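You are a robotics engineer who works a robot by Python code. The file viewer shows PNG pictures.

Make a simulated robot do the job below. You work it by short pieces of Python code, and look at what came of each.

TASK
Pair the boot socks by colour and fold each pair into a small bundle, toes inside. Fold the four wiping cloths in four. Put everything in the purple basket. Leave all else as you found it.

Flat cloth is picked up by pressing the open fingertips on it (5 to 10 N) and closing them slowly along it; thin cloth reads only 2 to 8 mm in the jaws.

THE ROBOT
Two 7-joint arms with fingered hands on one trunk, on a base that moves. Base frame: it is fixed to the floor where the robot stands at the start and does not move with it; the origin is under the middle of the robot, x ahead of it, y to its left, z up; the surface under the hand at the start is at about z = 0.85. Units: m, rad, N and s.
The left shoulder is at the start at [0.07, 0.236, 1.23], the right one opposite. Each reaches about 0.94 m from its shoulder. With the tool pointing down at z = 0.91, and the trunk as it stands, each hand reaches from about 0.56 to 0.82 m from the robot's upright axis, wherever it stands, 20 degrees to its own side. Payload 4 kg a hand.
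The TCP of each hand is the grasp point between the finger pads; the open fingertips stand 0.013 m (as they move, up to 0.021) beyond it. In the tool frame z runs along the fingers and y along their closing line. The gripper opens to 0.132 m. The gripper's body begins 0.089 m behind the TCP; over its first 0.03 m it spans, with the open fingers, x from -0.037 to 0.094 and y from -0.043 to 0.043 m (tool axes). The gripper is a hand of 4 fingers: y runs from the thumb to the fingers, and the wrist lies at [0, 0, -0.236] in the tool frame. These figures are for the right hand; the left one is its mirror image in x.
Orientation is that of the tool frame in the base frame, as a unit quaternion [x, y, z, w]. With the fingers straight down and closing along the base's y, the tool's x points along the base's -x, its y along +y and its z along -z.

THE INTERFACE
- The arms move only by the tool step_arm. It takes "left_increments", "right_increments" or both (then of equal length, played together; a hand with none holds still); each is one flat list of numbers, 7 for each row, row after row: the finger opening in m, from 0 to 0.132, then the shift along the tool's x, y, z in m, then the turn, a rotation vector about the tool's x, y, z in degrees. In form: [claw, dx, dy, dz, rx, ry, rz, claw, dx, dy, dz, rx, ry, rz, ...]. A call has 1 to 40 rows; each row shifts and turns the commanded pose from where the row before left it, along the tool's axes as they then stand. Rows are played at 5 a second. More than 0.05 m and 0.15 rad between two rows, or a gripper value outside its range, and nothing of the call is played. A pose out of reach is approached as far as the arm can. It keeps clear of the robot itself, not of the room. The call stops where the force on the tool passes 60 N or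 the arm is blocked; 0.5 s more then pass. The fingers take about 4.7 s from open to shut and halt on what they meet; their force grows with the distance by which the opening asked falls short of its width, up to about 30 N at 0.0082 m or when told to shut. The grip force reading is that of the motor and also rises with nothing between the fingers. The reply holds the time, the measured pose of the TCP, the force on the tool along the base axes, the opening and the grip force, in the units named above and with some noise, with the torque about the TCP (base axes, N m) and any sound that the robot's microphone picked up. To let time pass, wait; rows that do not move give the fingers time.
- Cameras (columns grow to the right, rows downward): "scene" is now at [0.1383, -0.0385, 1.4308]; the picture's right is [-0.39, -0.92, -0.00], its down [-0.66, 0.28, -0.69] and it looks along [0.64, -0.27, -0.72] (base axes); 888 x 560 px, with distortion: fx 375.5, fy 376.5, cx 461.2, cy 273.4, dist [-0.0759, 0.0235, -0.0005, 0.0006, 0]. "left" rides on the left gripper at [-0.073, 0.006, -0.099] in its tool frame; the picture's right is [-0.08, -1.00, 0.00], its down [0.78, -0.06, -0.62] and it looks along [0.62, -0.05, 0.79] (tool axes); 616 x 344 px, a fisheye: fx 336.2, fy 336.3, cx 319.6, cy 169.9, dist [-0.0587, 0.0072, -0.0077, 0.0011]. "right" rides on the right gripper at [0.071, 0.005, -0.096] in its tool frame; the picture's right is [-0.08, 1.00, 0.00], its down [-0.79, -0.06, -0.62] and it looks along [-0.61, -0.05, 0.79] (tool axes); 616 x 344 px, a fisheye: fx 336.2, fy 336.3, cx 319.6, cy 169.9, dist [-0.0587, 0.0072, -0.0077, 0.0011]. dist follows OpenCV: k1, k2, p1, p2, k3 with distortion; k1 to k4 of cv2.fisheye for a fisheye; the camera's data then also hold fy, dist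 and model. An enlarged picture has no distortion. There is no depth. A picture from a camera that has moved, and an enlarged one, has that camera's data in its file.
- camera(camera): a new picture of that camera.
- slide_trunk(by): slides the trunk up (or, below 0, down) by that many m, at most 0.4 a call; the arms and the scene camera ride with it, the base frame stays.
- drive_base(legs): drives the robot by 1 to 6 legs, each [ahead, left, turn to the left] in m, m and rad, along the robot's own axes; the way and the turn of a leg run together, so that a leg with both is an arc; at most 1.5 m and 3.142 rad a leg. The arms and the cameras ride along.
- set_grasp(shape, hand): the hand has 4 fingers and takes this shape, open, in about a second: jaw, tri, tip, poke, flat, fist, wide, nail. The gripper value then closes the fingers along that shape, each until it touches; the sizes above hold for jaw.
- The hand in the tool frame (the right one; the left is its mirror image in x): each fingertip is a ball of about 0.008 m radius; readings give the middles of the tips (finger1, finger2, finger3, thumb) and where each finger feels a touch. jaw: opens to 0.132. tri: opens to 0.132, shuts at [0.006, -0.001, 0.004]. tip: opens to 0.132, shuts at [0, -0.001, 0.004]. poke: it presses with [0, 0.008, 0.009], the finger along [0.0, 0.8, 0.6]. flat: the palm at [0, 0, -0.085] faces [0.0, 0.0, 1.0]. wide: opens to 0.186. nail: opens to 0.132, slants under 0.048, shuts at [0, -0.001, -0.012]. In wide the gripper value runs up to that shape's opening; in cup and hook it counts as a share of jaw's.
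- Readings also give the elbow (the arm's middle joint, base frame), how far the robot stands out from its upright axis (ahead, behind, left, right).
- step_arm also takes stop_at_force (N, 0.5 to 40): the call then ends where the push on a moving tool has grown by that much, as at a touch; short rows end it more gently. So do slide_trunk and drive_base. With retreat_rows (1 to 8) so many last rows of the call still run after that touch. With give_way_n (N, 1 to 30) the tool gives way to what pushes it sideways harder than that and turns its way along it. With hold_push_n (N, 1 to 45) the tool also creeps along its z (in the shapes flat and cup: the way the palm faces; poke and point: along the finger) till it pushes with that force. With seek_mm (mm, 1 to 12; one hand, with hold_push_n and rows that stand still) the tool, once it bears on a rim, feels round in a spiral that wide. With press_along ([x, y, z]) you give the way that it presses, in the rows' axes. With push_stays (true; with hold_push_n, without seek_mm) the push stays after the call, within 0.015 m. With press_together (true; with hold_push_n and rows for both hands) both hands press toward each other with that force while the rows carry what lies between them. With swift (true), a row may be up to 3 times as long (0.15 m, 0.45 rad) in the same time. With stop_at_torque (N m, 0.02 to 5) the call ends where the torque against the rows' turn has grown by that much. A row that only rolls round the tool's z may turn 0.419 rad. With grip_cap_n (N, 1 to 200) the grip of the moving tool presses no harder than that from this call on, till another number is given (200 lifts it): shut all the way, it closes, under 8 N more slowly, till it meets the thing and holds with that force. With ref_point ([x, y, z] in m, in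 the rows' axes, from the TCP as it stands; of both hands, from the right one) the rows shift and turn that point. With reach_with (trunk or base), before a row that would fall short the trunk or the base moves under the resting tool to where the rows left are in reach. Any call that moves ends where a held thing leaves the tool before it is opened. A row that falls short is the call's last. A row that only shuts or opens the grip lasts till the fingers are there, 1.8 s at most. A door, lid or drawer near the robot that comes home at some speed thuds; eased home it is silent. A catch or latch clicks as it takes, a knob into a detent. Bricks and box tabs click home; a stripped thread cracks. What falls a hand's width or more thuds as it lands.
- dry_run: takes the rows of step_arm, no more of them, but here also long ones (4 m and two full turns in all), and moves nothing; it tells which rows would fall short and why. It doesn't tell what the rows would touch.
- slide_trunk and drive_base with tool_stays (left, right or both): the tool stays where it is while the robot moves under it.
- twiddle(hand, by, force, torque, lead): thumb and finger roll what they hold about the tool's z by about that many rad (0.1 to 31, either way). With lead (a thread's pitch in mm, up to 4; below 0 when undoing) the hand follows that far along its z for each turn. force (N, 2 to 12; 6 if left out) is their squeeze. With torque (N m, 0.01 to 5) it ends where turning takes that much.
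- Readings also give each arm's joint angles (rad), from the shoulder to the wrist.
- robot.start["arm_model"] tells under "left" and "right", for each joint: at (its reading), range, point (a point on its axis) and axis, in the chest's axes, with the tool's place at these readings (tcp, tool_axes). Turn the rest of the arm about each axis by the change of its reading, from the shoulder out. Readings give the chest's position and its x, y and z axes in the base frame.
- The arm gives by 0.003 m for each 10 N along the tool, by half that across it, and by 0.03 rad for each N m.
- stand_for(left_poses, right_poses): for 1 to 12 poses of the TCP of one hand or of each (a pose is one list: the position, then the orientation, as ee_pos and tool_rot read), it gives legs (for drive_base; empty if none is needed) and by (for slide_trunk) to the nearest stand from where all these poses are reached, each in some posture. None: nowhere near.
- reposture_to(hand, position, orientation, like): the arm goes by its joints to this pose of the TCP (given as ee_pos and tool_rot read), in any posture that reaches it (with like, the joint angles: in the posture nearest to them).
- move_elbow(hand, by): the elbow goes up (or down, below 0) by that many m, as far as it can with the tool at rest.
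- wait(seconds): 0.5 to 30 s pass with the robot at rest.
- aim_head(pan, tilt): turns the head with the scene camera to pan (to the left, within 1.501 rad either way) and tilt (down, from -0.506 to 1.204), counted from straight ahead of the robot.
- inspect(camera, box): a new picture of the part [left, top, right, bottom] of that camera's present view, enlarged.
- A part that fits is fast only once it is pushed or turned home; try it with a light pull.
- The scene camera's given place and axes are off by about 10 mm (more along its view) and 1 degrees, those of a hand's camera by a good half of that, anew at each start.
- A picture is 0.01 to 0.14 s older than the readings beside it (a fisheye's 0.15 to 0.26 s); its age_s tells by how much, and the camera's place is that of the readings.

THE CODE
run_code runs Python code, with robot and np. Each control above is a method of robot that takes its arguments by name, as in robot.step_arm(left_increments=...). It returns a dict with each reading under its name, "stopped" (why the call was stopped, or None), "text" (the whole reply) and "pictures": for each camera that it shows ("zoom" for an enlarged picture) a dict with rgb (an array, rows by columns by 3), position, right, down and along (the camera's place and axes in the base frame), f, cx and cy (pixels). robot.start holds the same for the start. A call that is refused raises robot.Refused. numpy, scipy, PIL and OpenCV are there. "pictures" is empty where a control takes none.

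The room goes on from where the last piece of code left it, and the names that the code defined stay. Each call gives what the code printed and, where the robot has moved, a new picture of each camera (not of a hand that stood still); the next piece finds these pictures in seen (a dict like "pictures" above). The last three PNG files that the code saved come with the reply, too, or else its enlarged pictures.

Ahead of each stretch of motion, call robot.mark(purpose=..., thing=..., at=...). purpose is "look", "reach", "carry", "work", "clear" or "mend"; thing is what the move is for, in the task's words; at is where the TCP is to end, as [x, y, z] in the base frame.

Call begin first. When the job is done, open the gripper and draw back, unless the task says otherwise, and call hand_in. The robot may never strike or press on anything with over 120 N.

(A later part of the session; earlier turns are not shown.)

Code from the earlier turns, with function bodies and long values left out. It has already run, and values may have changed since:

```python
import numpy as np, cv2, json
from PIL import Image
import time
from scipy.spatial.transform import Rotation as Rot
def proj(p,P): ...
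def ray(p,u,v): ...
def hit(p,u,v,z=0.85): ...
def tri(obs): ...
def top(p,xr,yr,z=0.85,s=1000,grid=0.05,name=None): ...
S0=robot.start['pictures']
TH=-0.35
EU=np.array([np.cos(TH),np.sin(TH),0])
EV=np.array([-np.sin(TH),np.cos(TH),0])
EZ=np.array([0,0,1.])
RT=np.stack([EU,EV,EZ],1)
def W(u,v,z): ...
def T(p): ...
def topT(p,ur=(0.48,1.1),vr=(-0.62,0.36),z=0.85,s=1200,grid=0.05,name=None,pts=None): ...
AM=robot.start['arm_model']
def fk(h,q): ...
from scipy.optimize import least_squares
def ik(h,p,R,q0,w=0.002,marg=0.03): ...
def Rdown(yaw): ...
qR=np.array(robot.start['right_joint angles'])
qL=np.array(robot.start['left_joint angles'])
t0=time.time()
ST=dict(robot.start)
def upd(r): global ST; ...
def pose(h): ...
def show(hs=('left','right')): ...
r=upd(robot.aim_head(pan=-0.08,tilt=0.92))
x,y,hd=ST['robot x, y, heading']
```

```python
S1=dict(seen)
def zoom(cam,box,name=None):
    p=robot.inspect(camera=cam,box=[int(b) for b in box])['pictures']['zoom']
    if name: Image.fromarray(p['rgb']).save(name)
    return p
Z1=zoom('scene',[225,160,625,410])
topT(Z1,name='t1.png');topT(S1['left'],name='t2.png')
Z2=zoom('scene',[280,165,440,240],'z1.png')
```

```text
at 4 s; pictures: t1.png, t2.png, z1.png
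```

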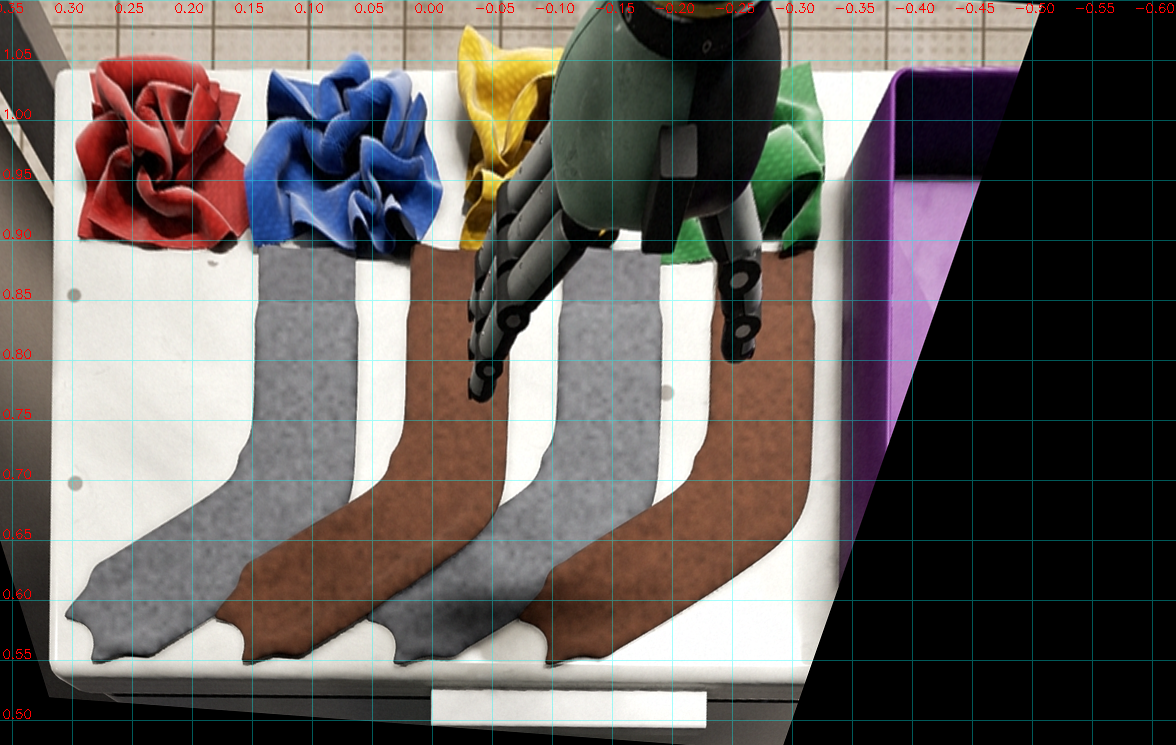

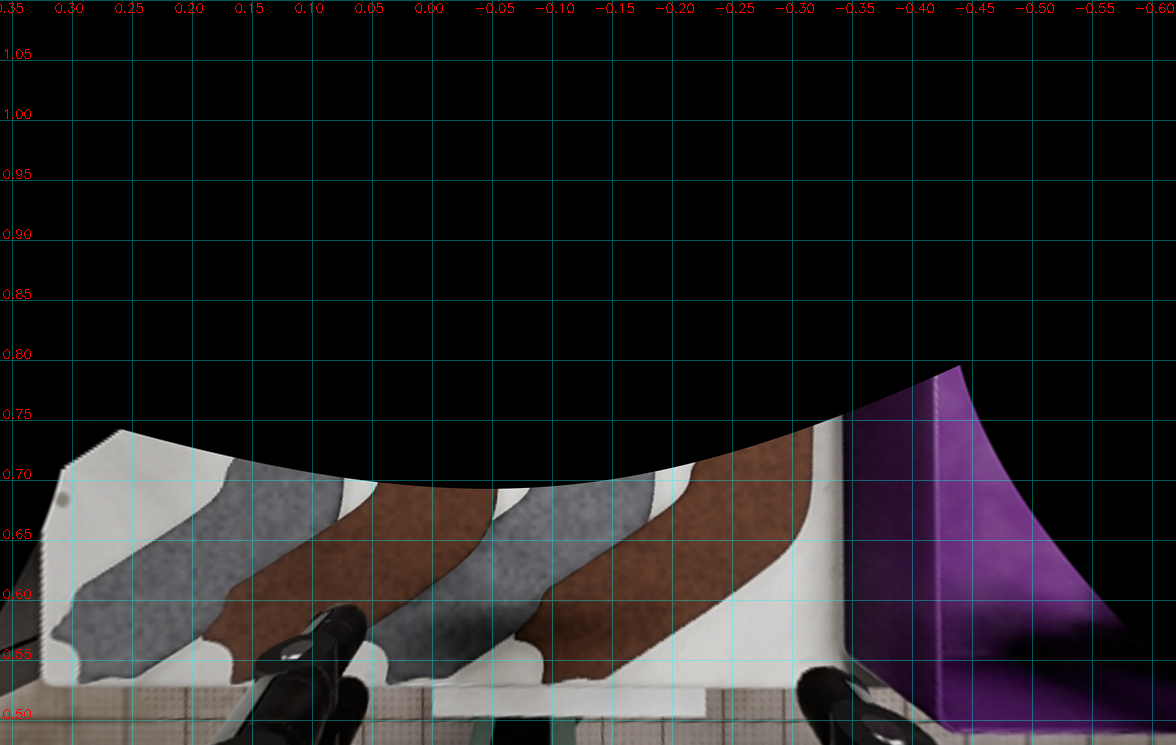

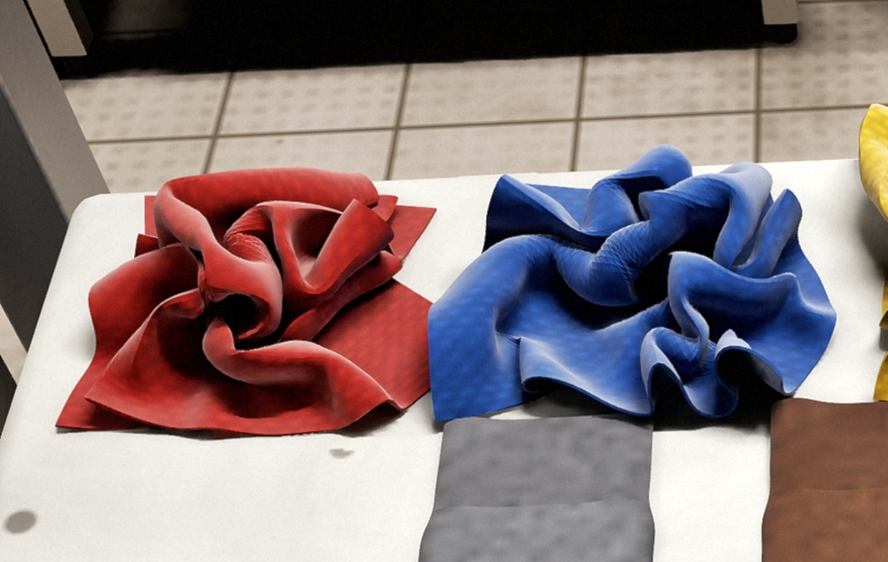

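```python
def tipsW(h,st=None):
    st=st or ST
    R=Rot.from_quat(st[h+'_tool_rot']).as_matrix();return np.array(st[h+'_ee_pos'])+np.array(st[h+'_fingertips'])@R.T
def overlay(p,P,rad=0.008,col=(0,255,0)):
    im=p['rgb'].copy()
    for X in np.asarray(P).reshape(-1,3):
        uv=proj(p,X)[0];d=np.linalg.norm(X-np.array(p['position']))
        if abs(uv).max()<5000: cv2.circle(im,(int(round(uv[0])),int(round(uv[1]))),max(2,int(p['f']*rad/d)),col,1)
    return im
ims=[]
ZA=zoom('scene',[430,200,578,293]);ZB=zoom('scene',[685,215,833,308])
a=overlay(ZA,tipsW('left'));b=overlay(ZB,tipsW('right'))
Image.fromarray(np.vstack([a,b])).save('z1.png')
a=overlay(S1['left'],tipsW('left'));b=overlay(S1['right'],tipsW('right'))
im=np.vstack([a,b]);im=(255*(im/255.)**0.5).astype(np.uint8)
Image.fromarray(cv2.resize(im,None,fx=2,fy=2,interpolation=cv2.INTER_CUBIC)).save('z2.png')
print(proj(ZA,tipsW('left')).round(1),proj(ZB,tipsW('right')).round(1),a.shape,ZA['rgb'].shape)
print(proj(S1['left'],tipsW('left')).round(1),proj(S1['right'],tipsW('right')).round(1))
```

```text
[[ 67.9 230.4]
 [ 69.9 304.5]
 [ 77.4 382.5]
 [713.9 256.5]] [[193.6 370.8]
 [151.2 302.8]
 [113.6 237.4]
 [672.7 268.4]] (344, 616, 3) (562, 888, 3)
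[[130.2  96.6]
 [140.3 143.6]
 [153.1 184.5]
 [494.  167.8]] [[512.7  92.8]
 [501.5 143.8]
 [487.4 187.5]
 [143.  167. ]]
at 4 s; pictures: z1.png, z2.png
```

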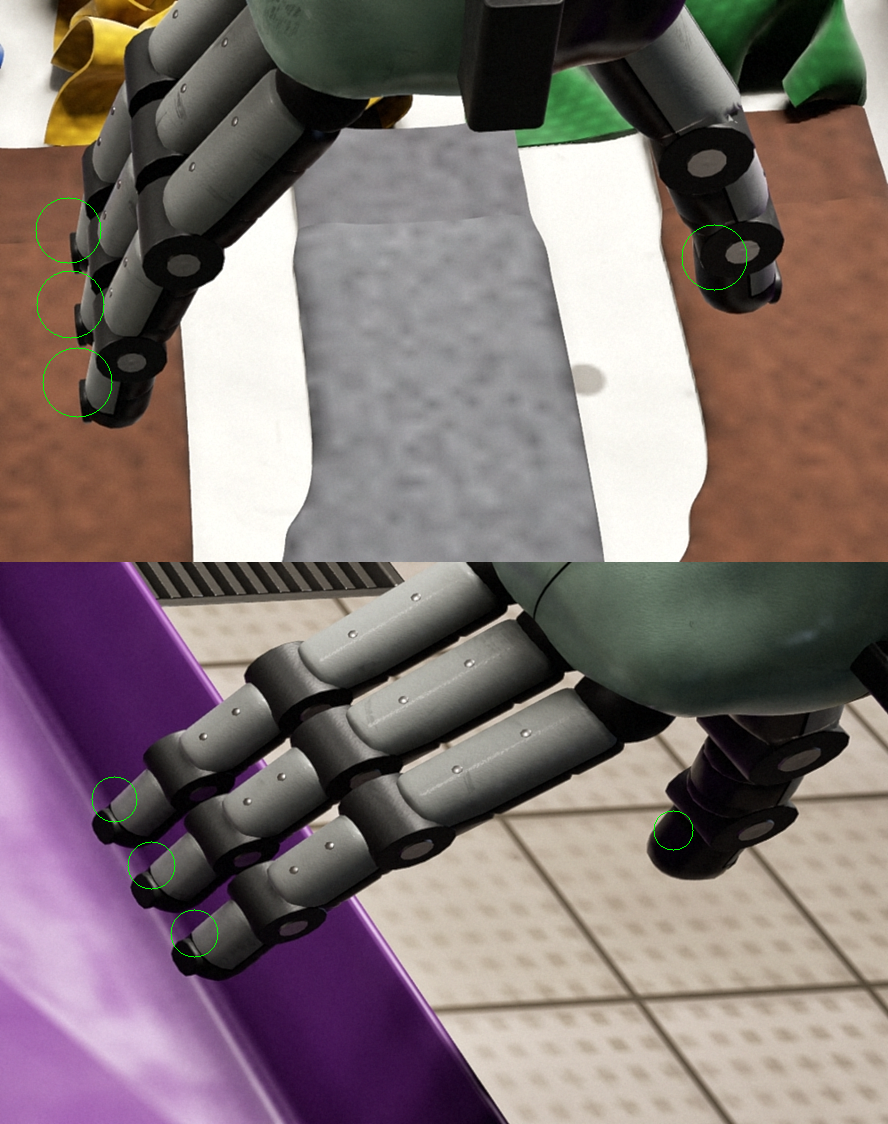

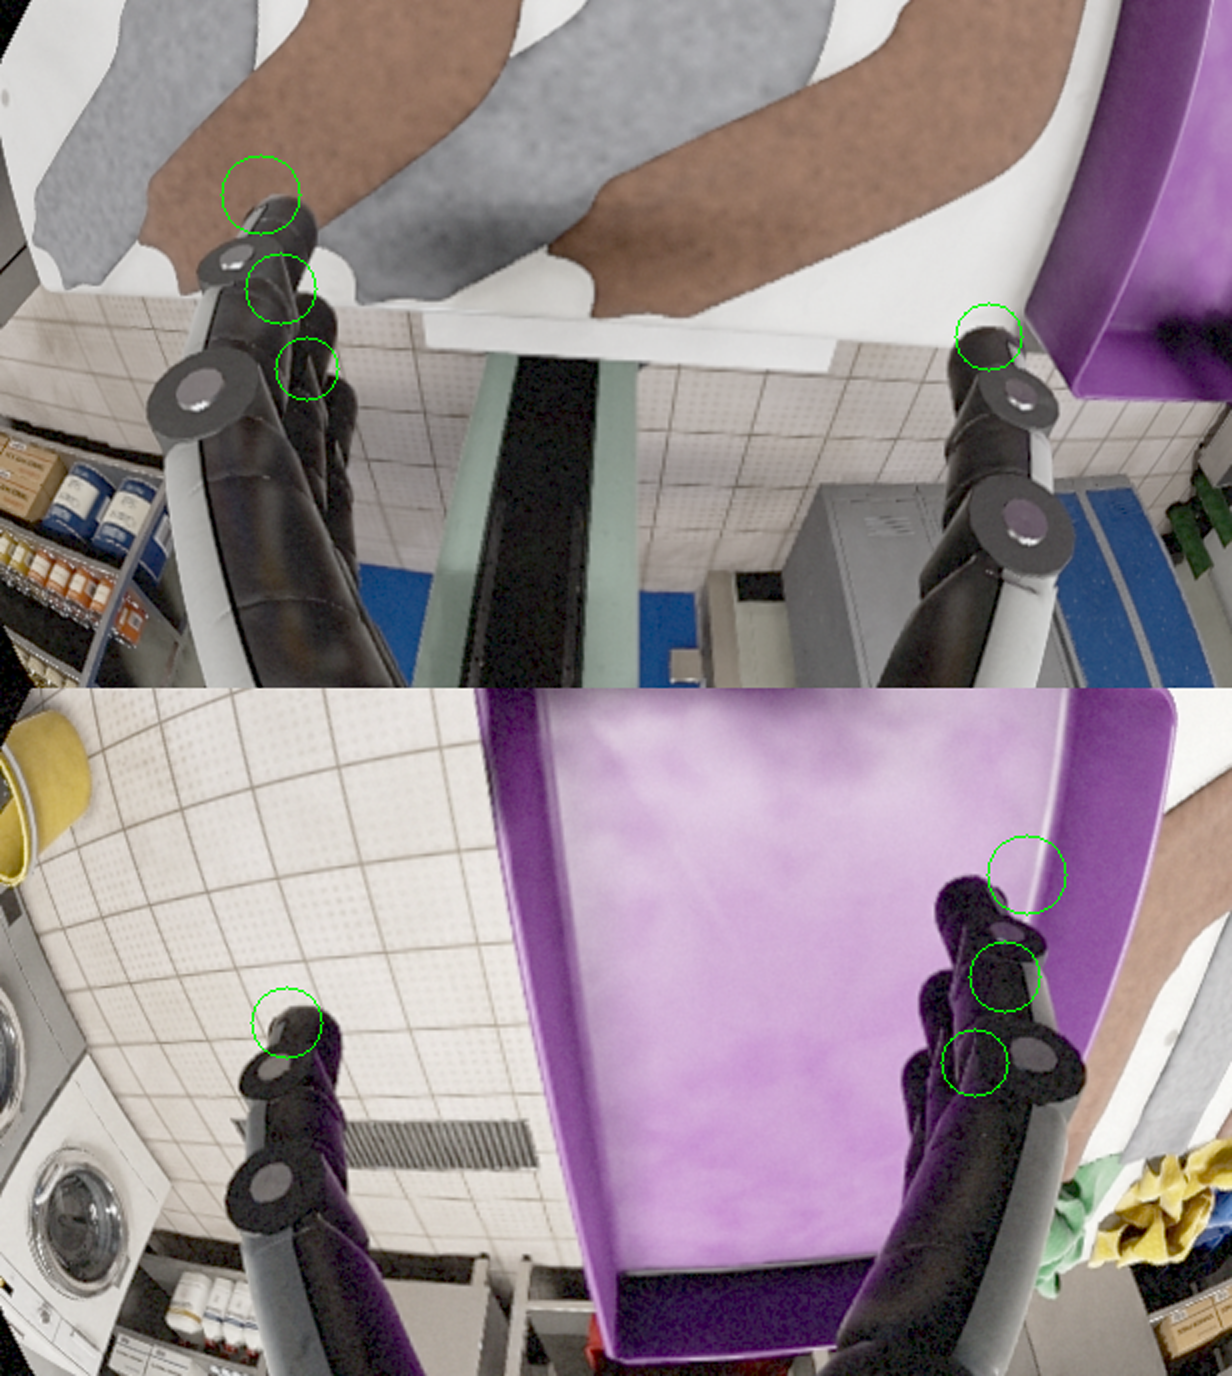

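```python
def t2px(p,c,r,ur=(0.48,1.1),vr=(-0.62,0.36),s=1200,z=0.85): return proj(p,W(ur[1]-r/s,vr[1]-c/s,z))[0]
CAL={'scene':np.zeros(6),'left':np.zeros(6),'right':np.zeros(6)}
def corr(p,cam,c=None):
    c=CAL[cam] if c is None else c
    R=np.stack([p['right'],p['down'],p['along']],1);R2=R@Rot.from_rotvec(c[3:]).as_matrix()
    q=dict(p);q['position']=np.array(p['position'])+R@c[:3];q['right'],q['down'],q['along']=R2.T;return q
obs=[]
def add(p,cam,d):
    for k,(c,r) in d.items(): obs.append((p,cam,k,t2px(p,c,r)))
add(Z1,'scene',dict(G1a=(66,615),G1b=(93,662),B1a=(215,616),B1b=(244,663),G2a=(366,618),G2b=(396,665),B2a=(518,620),B2b=(547,667),s1=(74,295),s2=(75,483),s3=(666,393)))
add(S1['left'],'left',dict(G1a=(51,634),G1b=(79,683),B1a=(202,637),B1b=(232,684),G2b=(387,684),B2a=(514,638),B2b=(543,683),s2=(62,499)))
add(S0['scene'],'scene',dict(G1a=(65,613),G1b=(92,661),B1a=(217,613),B1b=(244,661),G2a=(368,616),G2b=(396,663),B2a=(521,615),B2b=(548,662),s1=(72,293),s2=(73,483),s3=(667,392)))
add(S0['right'],'right',dict(G2a=(361,598),G2b=(391,644),B2a=(511,600),B2b=(541,645),s3=(662,379),s1=(75,275)))
obs.append((S0['left'],'left','B2a',proj(S0['left'],[0.517,-0.265,0.85])[0]));obs.append((S0['left'],'left','B2b',proj(S0['left'],[0.472,-0.277,0.85])[0]))
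tl=tipsW('left');tr=tipsW('right')
fo=[(ZA,'scene',tl[2],(116,397),.003),(ZA,'scene',tl[3],(735,282),.003),(ZB,'scene',tr[0],(205,391),.004),(ZB,'scene',tr[2],(124,258),.004),(ZB,'scene',tr[3],(678,288),.003),
(S1['left'],'left',tl[0],(140.5,116),.002),(S1['left'],'left',tl[3],(492.5,181),.002),(S1['left'],'left',tl[2],(164,201),.002),
(S1['right'],'right',tr[0],(486,112),.002),(S1['right'],'right',tr[3],(154,177),.002),(S1['right'],'right',tr[2],(465,196),.002)]
names=sorted({o[2] for o in obs});cams=['scene','left','right']
def res(x):
    C={c:x[6*i:6*i+6] for i,c in enumerate(cams)};zt=x[18];F={n:np.r_[x[19+2*i:21+2*i],zt+(0.004 if n[0]!='s' else 0)] for i,n in enumerate(names)}
    out=[]
    for p,c,k,uv in obs:
        q=corr(p,c,C[c]);d=F[k]-q['position'];out+=list(np.cross(d,ray(q,*uv))/0.002)
    for p,c,X,uv,s in fo:
        q=corr(p,c,C[c]);out+=list(np.cross(X-q['position'],ray(q,*uv))/s)
    out+=list(C['scene']/[.006,.006,.012,.012,.012,.012])+list(C['left']/[.004,.004,.006,.008,.008,.008])+list(C['right']/[.004,.004,.006,.008,.008,.008])+[(zt-0.85)/0.01]
    return np.array(out)
x0=np.r_[np.zeros(18),0.85,np.concatenate([[hit(o[0],*o[3])[:2] for o in obs if o[2]==n][0] for n in names])]
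s=least_squares(res,x0);x=s.x
for i,c in enumerate(cams): CAL[c]=x[6*i:6*i+6];print(c,CAL[c].round(4))
print('zt',x[18],'rms',np.sqrt(np.mean(s.fun**2)))
for i,n in enumerate(names): print(n,T(np.r_[x[19+2*i:21+2*i],0]).round(4)[:2])
ZT=x[18]
topT(corr(Z1,'scene'),z=ZT+0.004,name='t1.png');topT(corr(S1['left'],'left'),z=ZT+0.004,name='t2.png')
```

```text
scene [-0.0054 -0.0056 -0.0059 -0.0033 -0.0031 -0.0018]
left [-0.0012 -0.0056 -0.0067  0.0052 -0.004   0.0055]
right [ 0.0027 -0.0039 -0.0159  0.0061  0.0054 -0.0059]
zt 0.8532708458611742 rms 0.3923051532344647
B1a [0.5857 0.1874]
B1b [0.5466 0.1639]
B2a [ 0.5835 -0.065 ]
B2b [ 0.5456 -0.089 ]
G1a [0.5867 0.3128]
G1b [0.547  0.2901]
G2a [0.5844 0.0615]
G2b [0.5457 0.0373]
s1 [0.8565 0.3092]
s2 [0.6978 0.308 ]
s3 [ 0.7746 -0.188 ]
at 4 s; pictures: t1.png, t2.png
```

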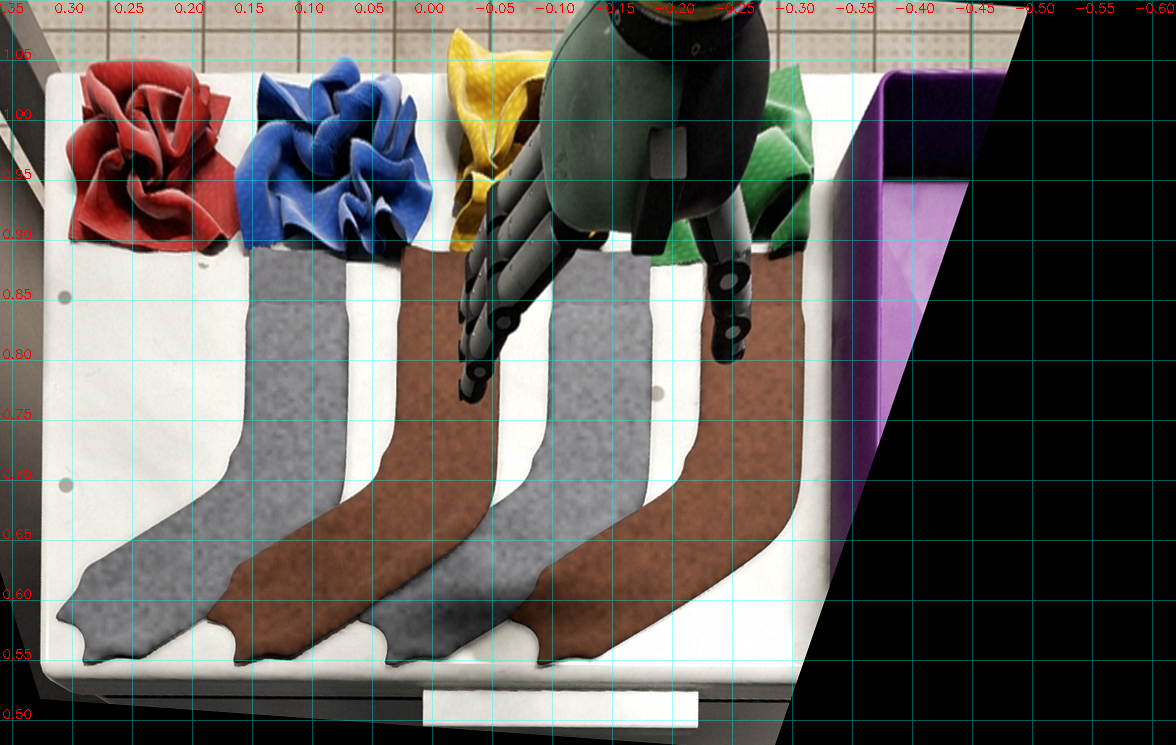

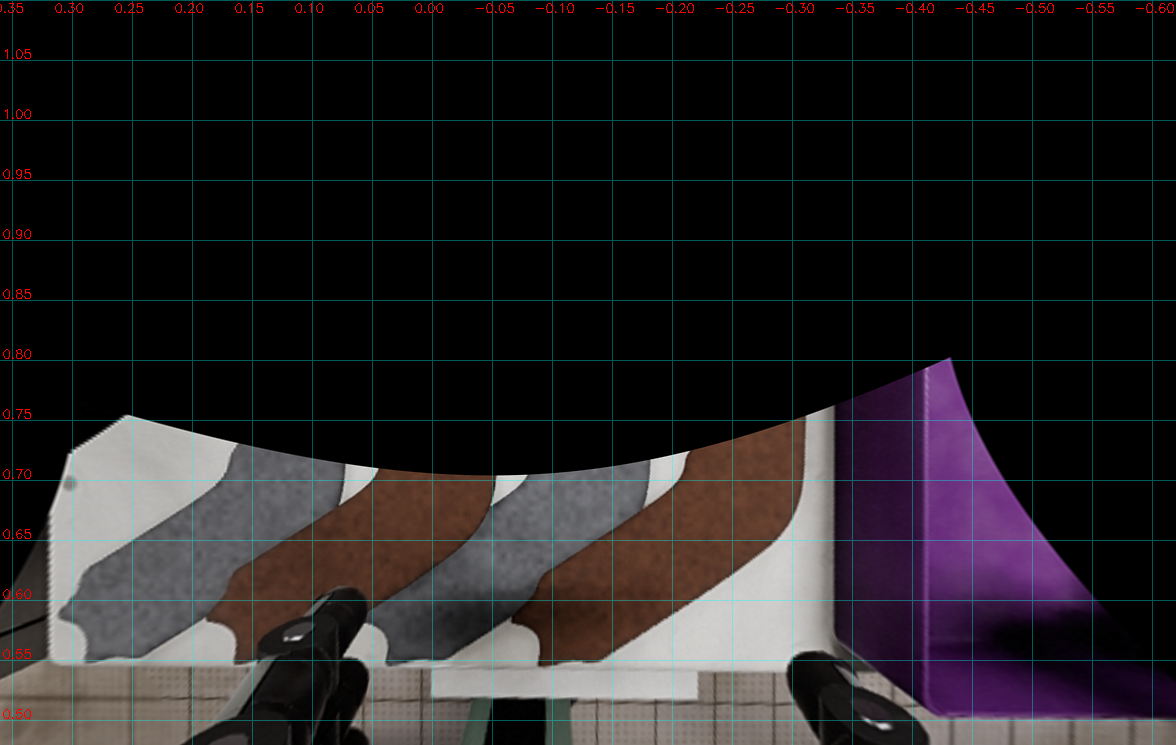

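```python
from scipy.interpolate import PchipInterpolator, CubicSpline
def Rt(yaw,tilt=0,tdir=0):
    # table frame; tool y along 'yaw'; fingers lean by 'tilt' deg so that they point toward azimuth tdir
    d=np.array([np.cos(np.radians(tdir)),np.sin(np.radians(tdir)),0]);ax=np.cross([0,0,-1.],d)
    return Rot.from_rotvec(ax*np.radians(tilt)).as_matrix()@Rdown(yaw)
GAP={'left':0.132,'right':0.132}
def torows(h,seq,start=None):
    p,R=start or pose(h);out=[]
    for P,Q,g in seq:
        out.append(np.r_[np.clip(g,0,0.132),R.T@(P-p),np.degrees(Rot.from_matrix(R.T@Q).as_rotvec())]);p,R=P,Q
    return np.array(out)
def plan(wps,v=0.035,w=0.11,nmin=1,ns=None):
    # wps: {hand:[(p,R,gap),...]} equal lengths; None keeps the previous value
    K={}
    for h,l in wps.items():
        p,R=pose(h);k=[(p,R,GAP[h])]
        for P,Q,g in l:
            k.append((k[-1][0] if P is None else np.array(P,float),k[-1][1] if Q is None else Q,k[-1][2] if g is None else g))
        K[h]=k
    n=len(next(iter(K.values())));vs=v if hasattr(v,'__len__') else [v]*(n-1)
    d=[max([max(np.linalg.norm(k[i+1][0]-k[i][0])/vs[i],Rot.from_matrix(k[i][1].T@k[i+1][1]).magnitude()/w,0.3) for k in K.values()]) for i in range(n-1)]
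    if ns: d=[max(a,b) for a,b in zip(d,ns)]
    t=np.r_[0,np.cumsum(d)];N=max(int(np.ceil(t[-1])),nmin)
    while True:
        tt=np.linspace(0,t[-1],N+1)[1:];S={};ok=True
        for h,k in K.items():
            P=PchipInterpolator(t,np.array([a[0] for a in k]))(tt);seq=[]
            for x,pp in zip(tt,P):
                i=min(np.searchsorted(t,x-1e-9)-1,n-2);i=max(i,0);f=(x-t[i])/(t[i+1]-t[i])
                Q=k[i][1]@Rot.from_rotvec(f*Rot.from_matrix(k[i][1].T@k[i+1][1]).as_rotvec()).as_matrix()
                seq.append((pp,Q,k[i+1][2]))
            S[h]=seq;rw=torows(h,seq)
            if np.linalg.norm(rw[:,1:4],axis=1).max()>0.048 or np.linalg.norm(rw[:,4:],axis=1).max()>8.4: ok=False
        if ok: return S
        N+=1
def dry(S):
    kw={h+'_increments':[float(x) for x in torows(h,s[::(2 if len(s)>40 else 1)]+([s[-1]] if len(s)>40 else [])).ravel()] for h,s in S.items()}
    r=robot.dry_run(**kw);return r['text']
def play(S,**kw):
    N=len(next(iter(S.values())));RW={h:torows(h,s) for h,s in S.items()}
    nch=int(np.ceil(N/40));step=int(np.ceil(N/nch))
    for i in range(0,N,step):
        r=upd(robot.step_arm(**{h+'_increments':[float(x) for x in rw[i:i+step].ravel()] for h,rw in RW.items()},**kw))
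        for h in S: GAP[h]=float(RW[h][min(i+step,N)-1,0])
        if r['stopped']: print('STOP',r['stopped']);break
    return r
def go(wps,v=0.035,w=0.11,nmin=1,ns=None,**kw):
    S=plan(wps,v,w,nmin,ns);r=play(S,**kw)
    for h,s in S.items():
        p,R=pose(h);e=np.linalg.norm(p-s[-1][0]);a=Rot.from_matrix(R.T@s[-1][1]).magnitude()
        if e>0.004 or a>0.03: print(h,'off by',(p-s[-1][0]).round(4),round(a,3))
    return r
def mark(purpose,thing,p): robot.mark(purpose=purpose,thing=thing,at=[float(x) for x in W(*p)])
def chest(p,R):
    C=np.array(ST['chest axes']).T
    return C.T@(W(*p)-np.array(ST['chest position'])),C.T@RT@R
def ikT(h,p,R,q0=None):
    q0=np.array(ST[h+'_joint angles']) if q0 is None else np.array(q0,float)
    return ik(h,*chest(p,R),q0)
S=plan({'right':[((0.8,-0.35,1.02),None,0.04),((0.86,-0.262,0.89),Rt(90),0.04)]})
print(dry(S))
for p in [(0.86,-0.262,0.865),(0.8,-0.3,1.04),(0.86,-0.01,0.865)]:
  for q0 in [[2.2,0.2,-2,1.4,-0.9,0.6,1.0],[1.5,0.6,-1.4,1.4,-0.9,0.6,1.0]]:
    q,e=ikT('right',p,Rt(90),q0);print(p,q.round(2),round(e,4),fk('right',q)[2][3].round(2))
```

```text
right hand would fall short: row 9, 10, 11, 12 (row 9: joint 1, 2, 5 at its end (1 is at the shoulder); short by 0.02 m and 0.0 rad; another posture of the arm reaches the last pose; with reach_with the robot looks for a place from which the rows are in reach)
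right fingertips at the last pose, as now bent (base frame): [[0.721, -0.462, 0.886], [0.742, -0.47, 0.886], [0.764, -0.478, 0.886], [0.691, -0.61, 0.887]]
(0.86, -0.262, 0.865) [ 1.82  0.29 -2.43  1.07 -0.94  0.57  0.87] 0.0 [ 0.4  -0.31  0.06]
(0.86, -0.262, 0.865) [ 1.67  0.35 -2.06  0.95 -1.25  0.34  0.63] 0.0 [ 0.4  -0.33  0.02]
(0.8, -0.3, 1.04) [ 2.24  0.48 -2.41  1.43 -1.17  0.64  0.83] 0.0 [ 0.33 -0.37  0.18]
(0.8, -0.3, 1.04) [ 2.08  0.57 -2.1   1.35 -1.44  0.47  0.71] 0.0 [ 0.34 -0.4   0.14]
(0.86, -0.01, 0.865) [ 1.7  -0.29 -2.54  0.66 -0.91  0.83  1.19] 0.0001 [ 0.39 -0.12  0.02]
(0.86, -0.01, 0.865) [ 1.68 -0.3  -2.5   0.61 -0.97  0.82  1.13] 0.0001 [ 0.39 -0.11  0.01]
at 4 s; pictures: scene
```

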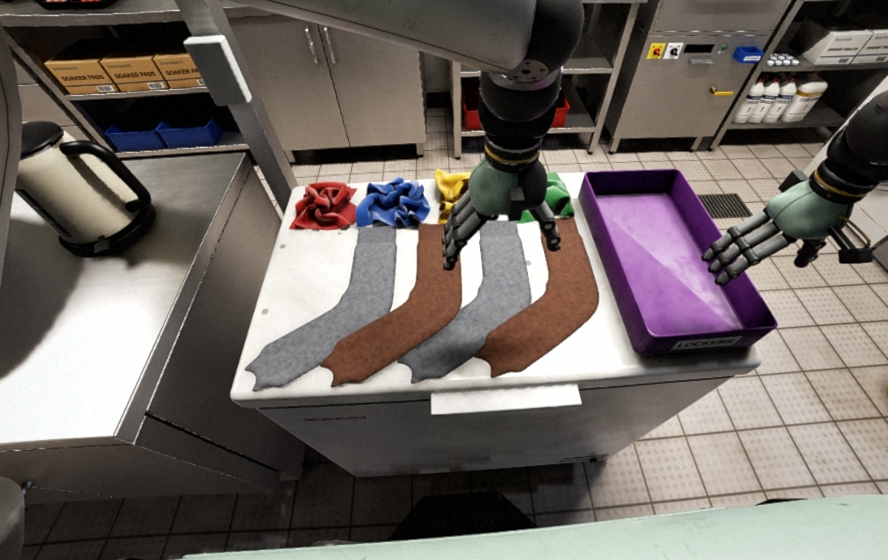

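```python
FD=np.array([-0.53,0.848,0]);FN=np.array([0.848,0.53,0])
toeB2=np.array([0.571,-0.087,0])-0.028*FD-0.004*FN
print(toeB2)
mark('reach','brown boot sock',toeB2+[0,0,0.9])
go({'left':[(toeB2+[0,0,0.90],Rt(32),0.04)],'right':[((0.70,-0.47,1.06),Rt(90),0.04)]},nmin=14)
show()
p=(0.85,-0.27,1.0);q,e=ikT('right',p,Rt(90),[2.0,0.4,-2.1,1.3,-1.0,0.6,0.9]);print(q.round(2),e)
try:
    r=upd(robot.reposture_to(hand='right',position=[float(a) for a in W(*p)],orientation=[float(a) for a in Rot.from_matrix(RT@Rt(90)).as_quat()],like=[float(a) for a in q]))
    print(r['text'])
except robot.Refused as ex: print('refused',ex)
show()
```

```text
[ 0.582448 -0.112864  0.      ]
t 7.5 stopped None
left uvz [ 0.5813 -0.1119  0.9008] y [0.85 0.53 0.  ] z [-0.  0. -1.] gap 0.0399 grip 0.1 F [ 0.2 -0.2 -0.1] q [ 2.11 -0.2  -2.14  1.85 -0.79  0.35 -2.14]
right uvz [ 0.6986 -0.4687  1.0616] y [-0.  1. -0.] z [ 0.01 -0.   -1.  ] gap 0.0396 grip 0.0 F [-0.4  0.1 -0.2] q [-0.52  2.29  0.41  1.69 -1.25  0.57  0.56]
[ 2.05  0.34 -2.36  1.15 -1.19  0.66  0.76] 1.5340306851068777e-05
t: 13.7
left_ee_pos: [0.508, -0.3046, 0.9007]
left_tool_rot: [0.63, 0.777, 0.001, -0.001]
left_wrist_force: [-0.1, 0.0, 0.1]
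left_torque: [0.0, 0.0, 0.01]
left_finger_gap: 0.0399
left_grip_force: 0.1
left_shape: jaw
left_fingertips: [[-0.0225, 0.0277, 0.0046], [-0.0006, 0.0277, 0.0052], [0.0225, 0.028, 0.005], [0.0, -0.0291, 0.0038]]
left_joint angles: [2.114, -0.197, -2.138, 1.845, -0.792, 0.346, -2.138]
left_elbow: [0.5602, -0.0759, 1.3879]
right_ee_pos: [0.7065, -0.545, 1.0005]
right_tool_rot: [0.172, 0.985, -0.001, -0.002]
right_wrist_force: [-0.3, 0.1, -0.2]
right_torque: [-0.02, -0.05, 0.0]
right_finger_gap: 0.0393
right_grip_force: 0.0
right_shape: jaw
right_fingertips: [[0.0227, 0.0279, 0.0055], [-0.0001, 0.0287, 0.005], [-0.0231, 0.0281, 0.0045], [-0.0003, -0.0303, 0.004]]
right_joint angles: [2.037, 0.358, -2.302, 1.15, -1.239, 0.616, 0.738]
right_elbow: [0.411, -0.529, 1.36]
trunk travel left (down, up): [-0.709, 0.231]
robot x, y, heading: [0.1682, -0.0873, -0.343]
stands out: [0.72, 0.29, 0.3, 0.42]
chest position: [0.1723, -0.0893, 1.2288]
chest axes: [[0.9421, -0.3353, -0.004], [0.3353, 0.9421, 0.0011], [0.0034, -0.0024, 1.0]]
head pan, tilt: [-0.082, 0.92]
t 13.7 stopped None
left uvz [ 0.5816 -0.1119  0.9007] y [0.85 0.53 0.  ] z [-0.  0. -1.] gap 0.0399 grip 0.1 F [-0.1 -0.   0.1] q [ 2.11 -0.2  -2.14  1.84 -0.79  0.35 -2.14]
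right uvz [ 0.8505 -0.2697  1.0005] y [-0.  1. -0.] z [-0. -0. -1.] gap 0.0393 grip 0.0 F [-0.3 -0.  -0.2] q [ 2.04  0.36 -2.3   1.15 -1.24  0.62  0.74]
at 14 s; pictures: scene, right, left
```

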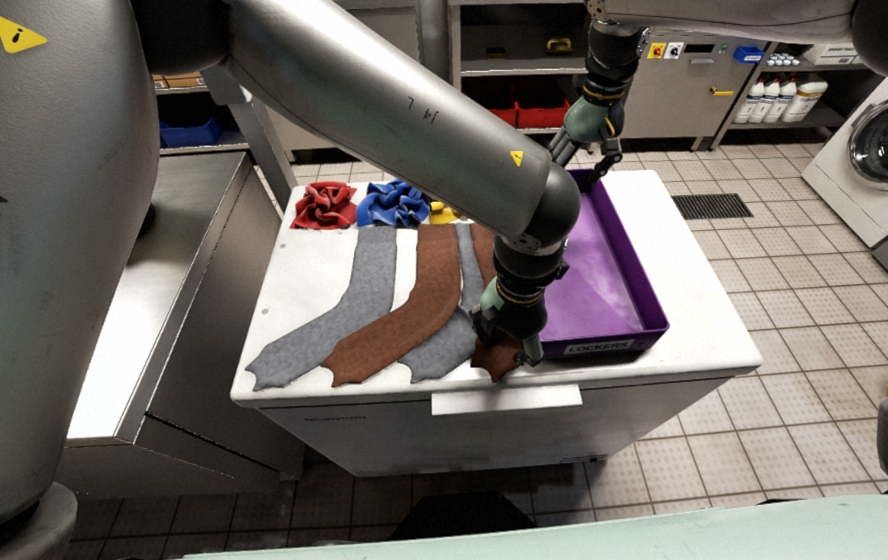

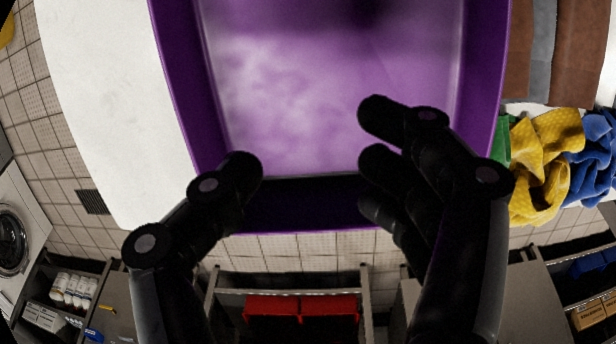

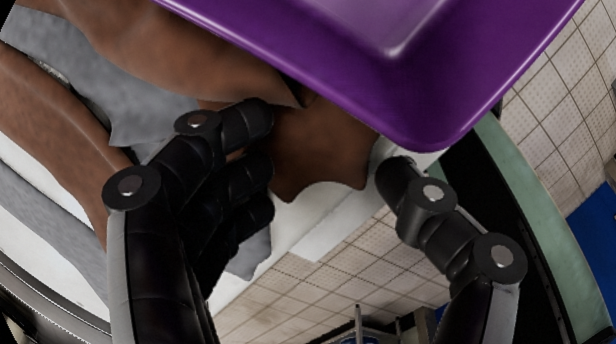

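```python
S2=dict(seen)
def cz(cam,box,name=None): return corr(zoom(cam,box,name),cam)
Z=cz('scene',[400,150,760,400],'z1.png')
topT(corr(S2['right'],'right'),z=ZT+0.004,name='t1.png')
topT(Z,z=ZT+0.004,name='t2.png')
# basket rim from the two earlier scene views
s0=corr(S0['scene'],'scene');s1=corr(S1['scene'],'scene')
for n,a,b in [('far-left',(585,177),(585,172)),('near-right',(748,288),(777,326)),('near-left',(641,294),(650,336))]:
    X,e=tri([(s0,*a),(s1,*b)]);print(n,T(X).round(3),np.round(e,4))
```

```text
far-left [ 0.964 -0.339  0.918] [0.0001 0.0001]
near-right [ 0.562 -0.535  0.932] [0.0007 0.0007]
near-left [ 0.568 -0.332  0.921] [0.0005 0.0005]
at 14 s; pictures: z1.png, t1.png, t2.png
```

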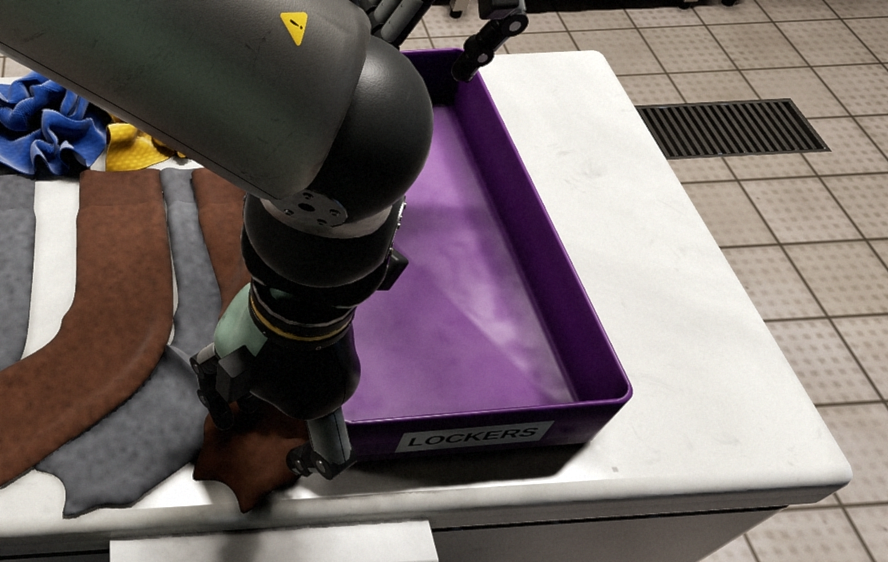

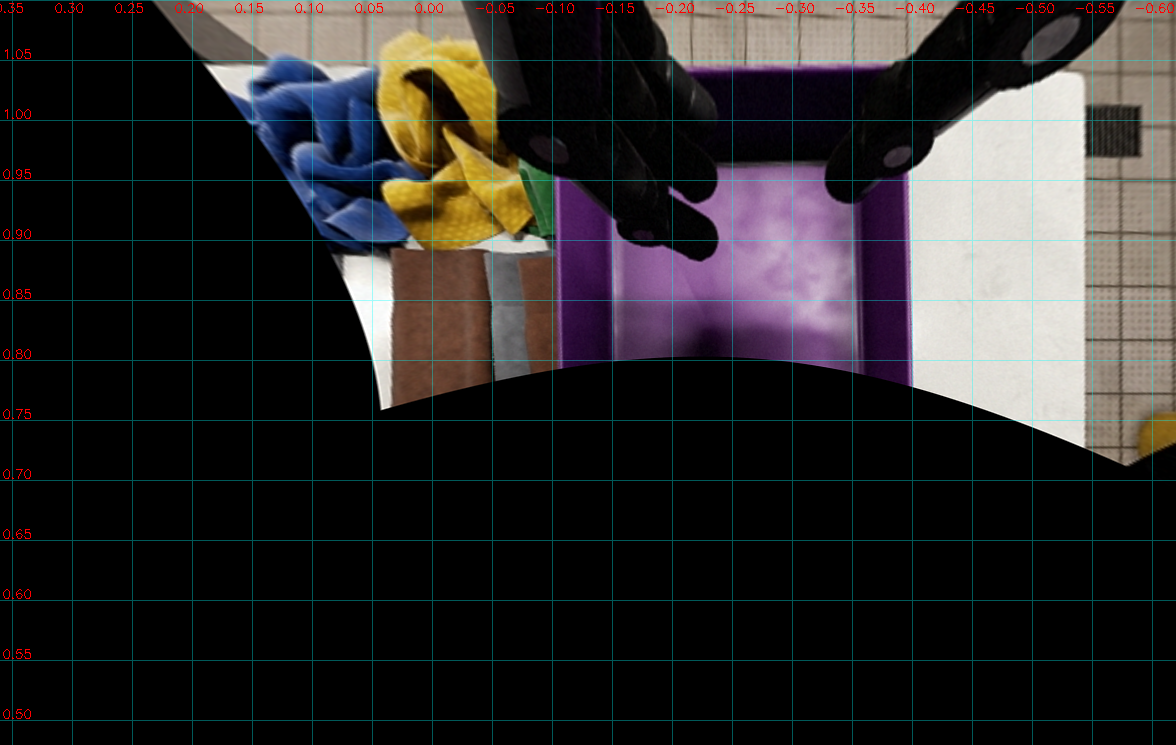

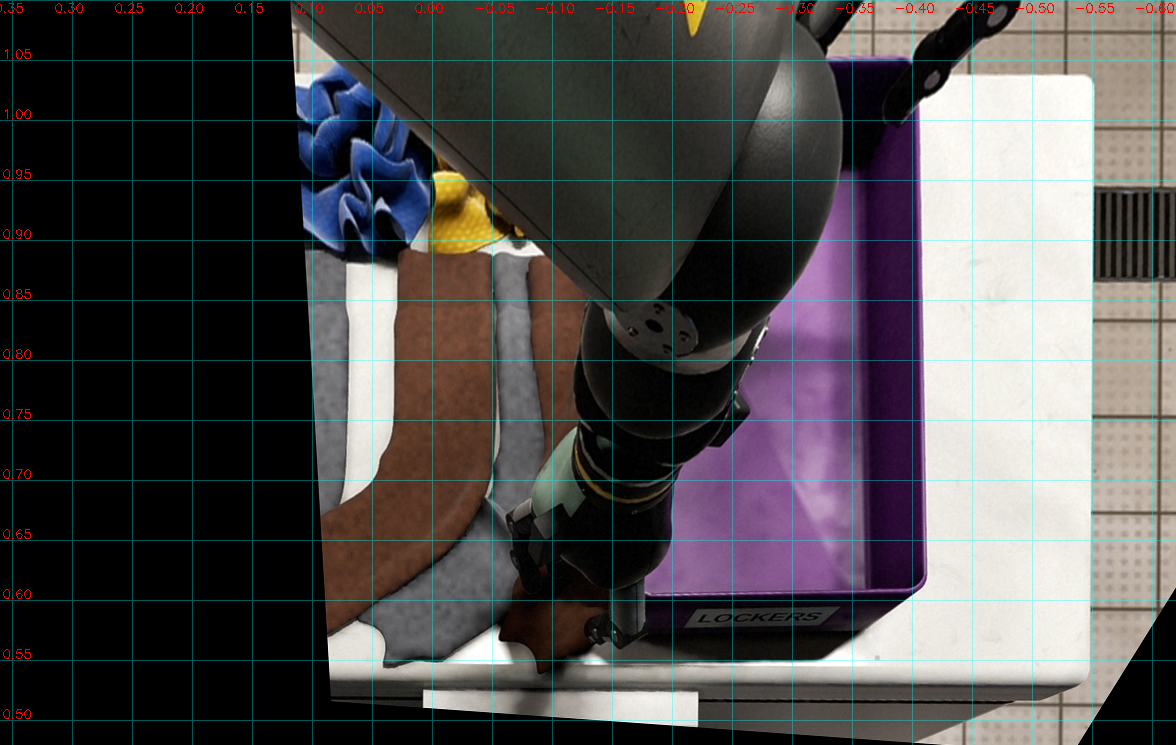

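```python
s2=corr(S2['scene'],'scene');rr=corr(S2['right'],'right')
for z in [0.915,0.922,0.93]:
    print(z,'now near-right',T(hit(s2,668,324,z)).round(3),'was',T(hit(s1,777,326,z)).round(3),'right cam wall',T(hit(rr,170,95,z)).round(3),T(hit(rr,505,60,z)).round(3))
topT(s1,z=0.922,vr=(-0.62,-0.05),name='t1.png');a=topT(s2,z=0.922,vr=(-0.62,-0.05));b=topT(rr,z=0.922,vr=(-0.62,-0.05))
Image.fromarray(np.hstack([a,b])).save('t2.png')
```

```text
0.915 now near-right [ 0.589 -0.37   0.915] was [ 0.57  -0.551  0.915] right cam wall [ 0.844 -0.366  0.915] [ 0.83  -0.141  0.915]
0.922 now near-right [ 0.585 -0.366  0.922] was [ 0.566 -0.544  0.922] right cam wall [ 0.841 -0.363  0.922] [ 0.828 -0.145  0.922]
0.93 now near-right [ 0.581 -0.36   0.93 ] was [ 0.563 -0.536  0.93 ] right cam wall [ 0.838 -0.358  0.93 ] [ 0.825 -0.15   0.93 ]
at 14 s; pictures: t1.png, t2.png
```

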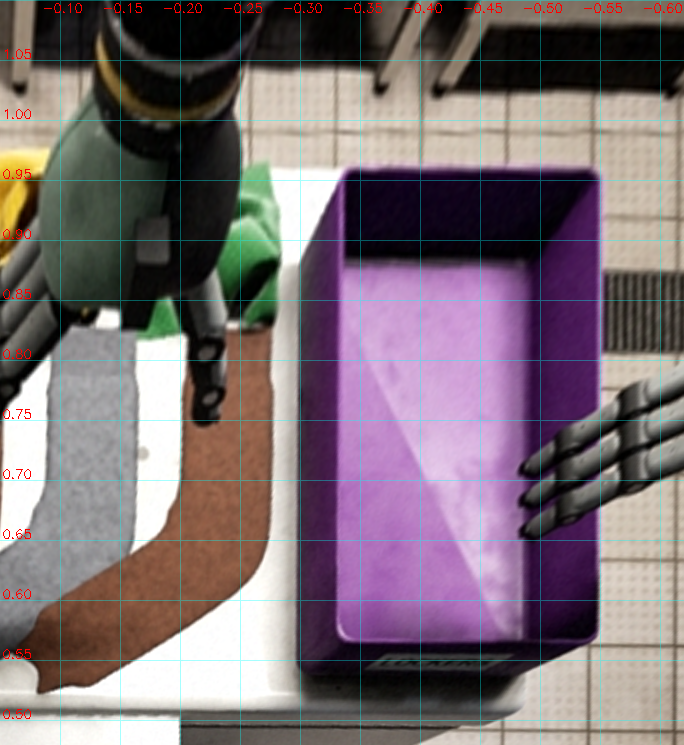

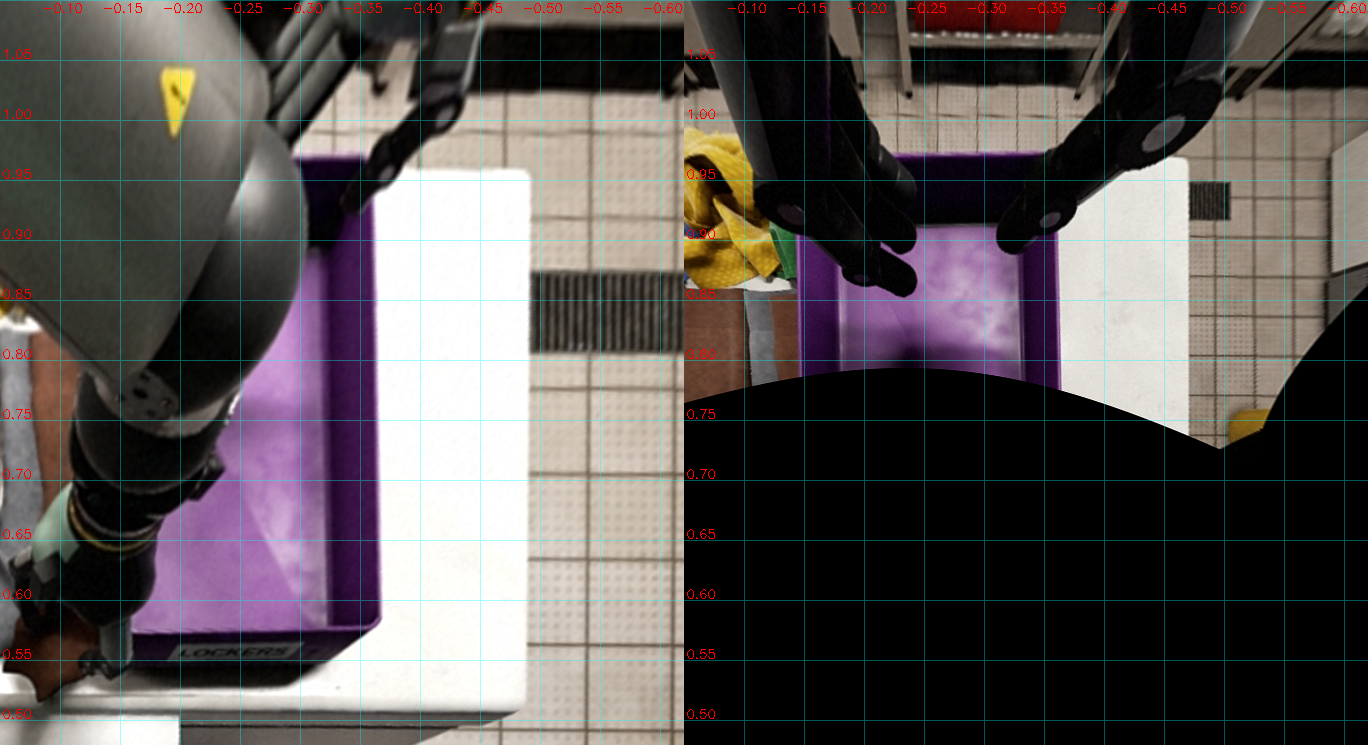

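```python
mark('mend','purple basket',(0.775,-0.36,0.908))
S=plan({'left':[((0.582,-0.10,0.96),None,None),((0.60,0.03,1.0),Rt(110),None),((0.62,0.25,1.0),Rt(200),None)],
        'right':[((0.83,-0.30,0.995),None,None),((0.775,-0.36,0.965),None,None),((0.775,-0.36,0.908),None,None)]},w=0.14)
print(dry(S))
r=play(S);show()
```

```text
every row is in reach
left fingertips at the last pose, as now bent (base frame): [[0.64, 0.046, 0.994], [0.64, 0.023, 0.994], [0.64, 0.0, 0.994], [0.697, 0.022, 0.995]]
right fingertips at the last pose, as now bent (base frame): [[0.592, -0.569, 0.902], [0.613, -0.577, 0.902], [0.635, -0.585, 0.902], [0.594, -0.632, 0.903]]
t 19.5 stopped None
left uvz [0.6202 0.2501 0.9994] y [-0.94 -0.34  0.  ] z [-0. -0. -1.] gap 0.0396 grip 0.1 F [-0.1 -0.1  0. ] q [ 2.32  0.9  -2.23  2.19 -1.28  0.34 -0.03]
right uvz [ 0.7741 -0.3586  0.9072] y [-0.  1. -0.] z [-0.01 -0.   -1.  ] gap 0.0393 grip 0.0 F [-0.3  0.3 -0.1] q [ 1.94  0.74 -2.22  1.5  -1.2   0.29  0.74]
at 19 s; pictures: scene, right, left
```

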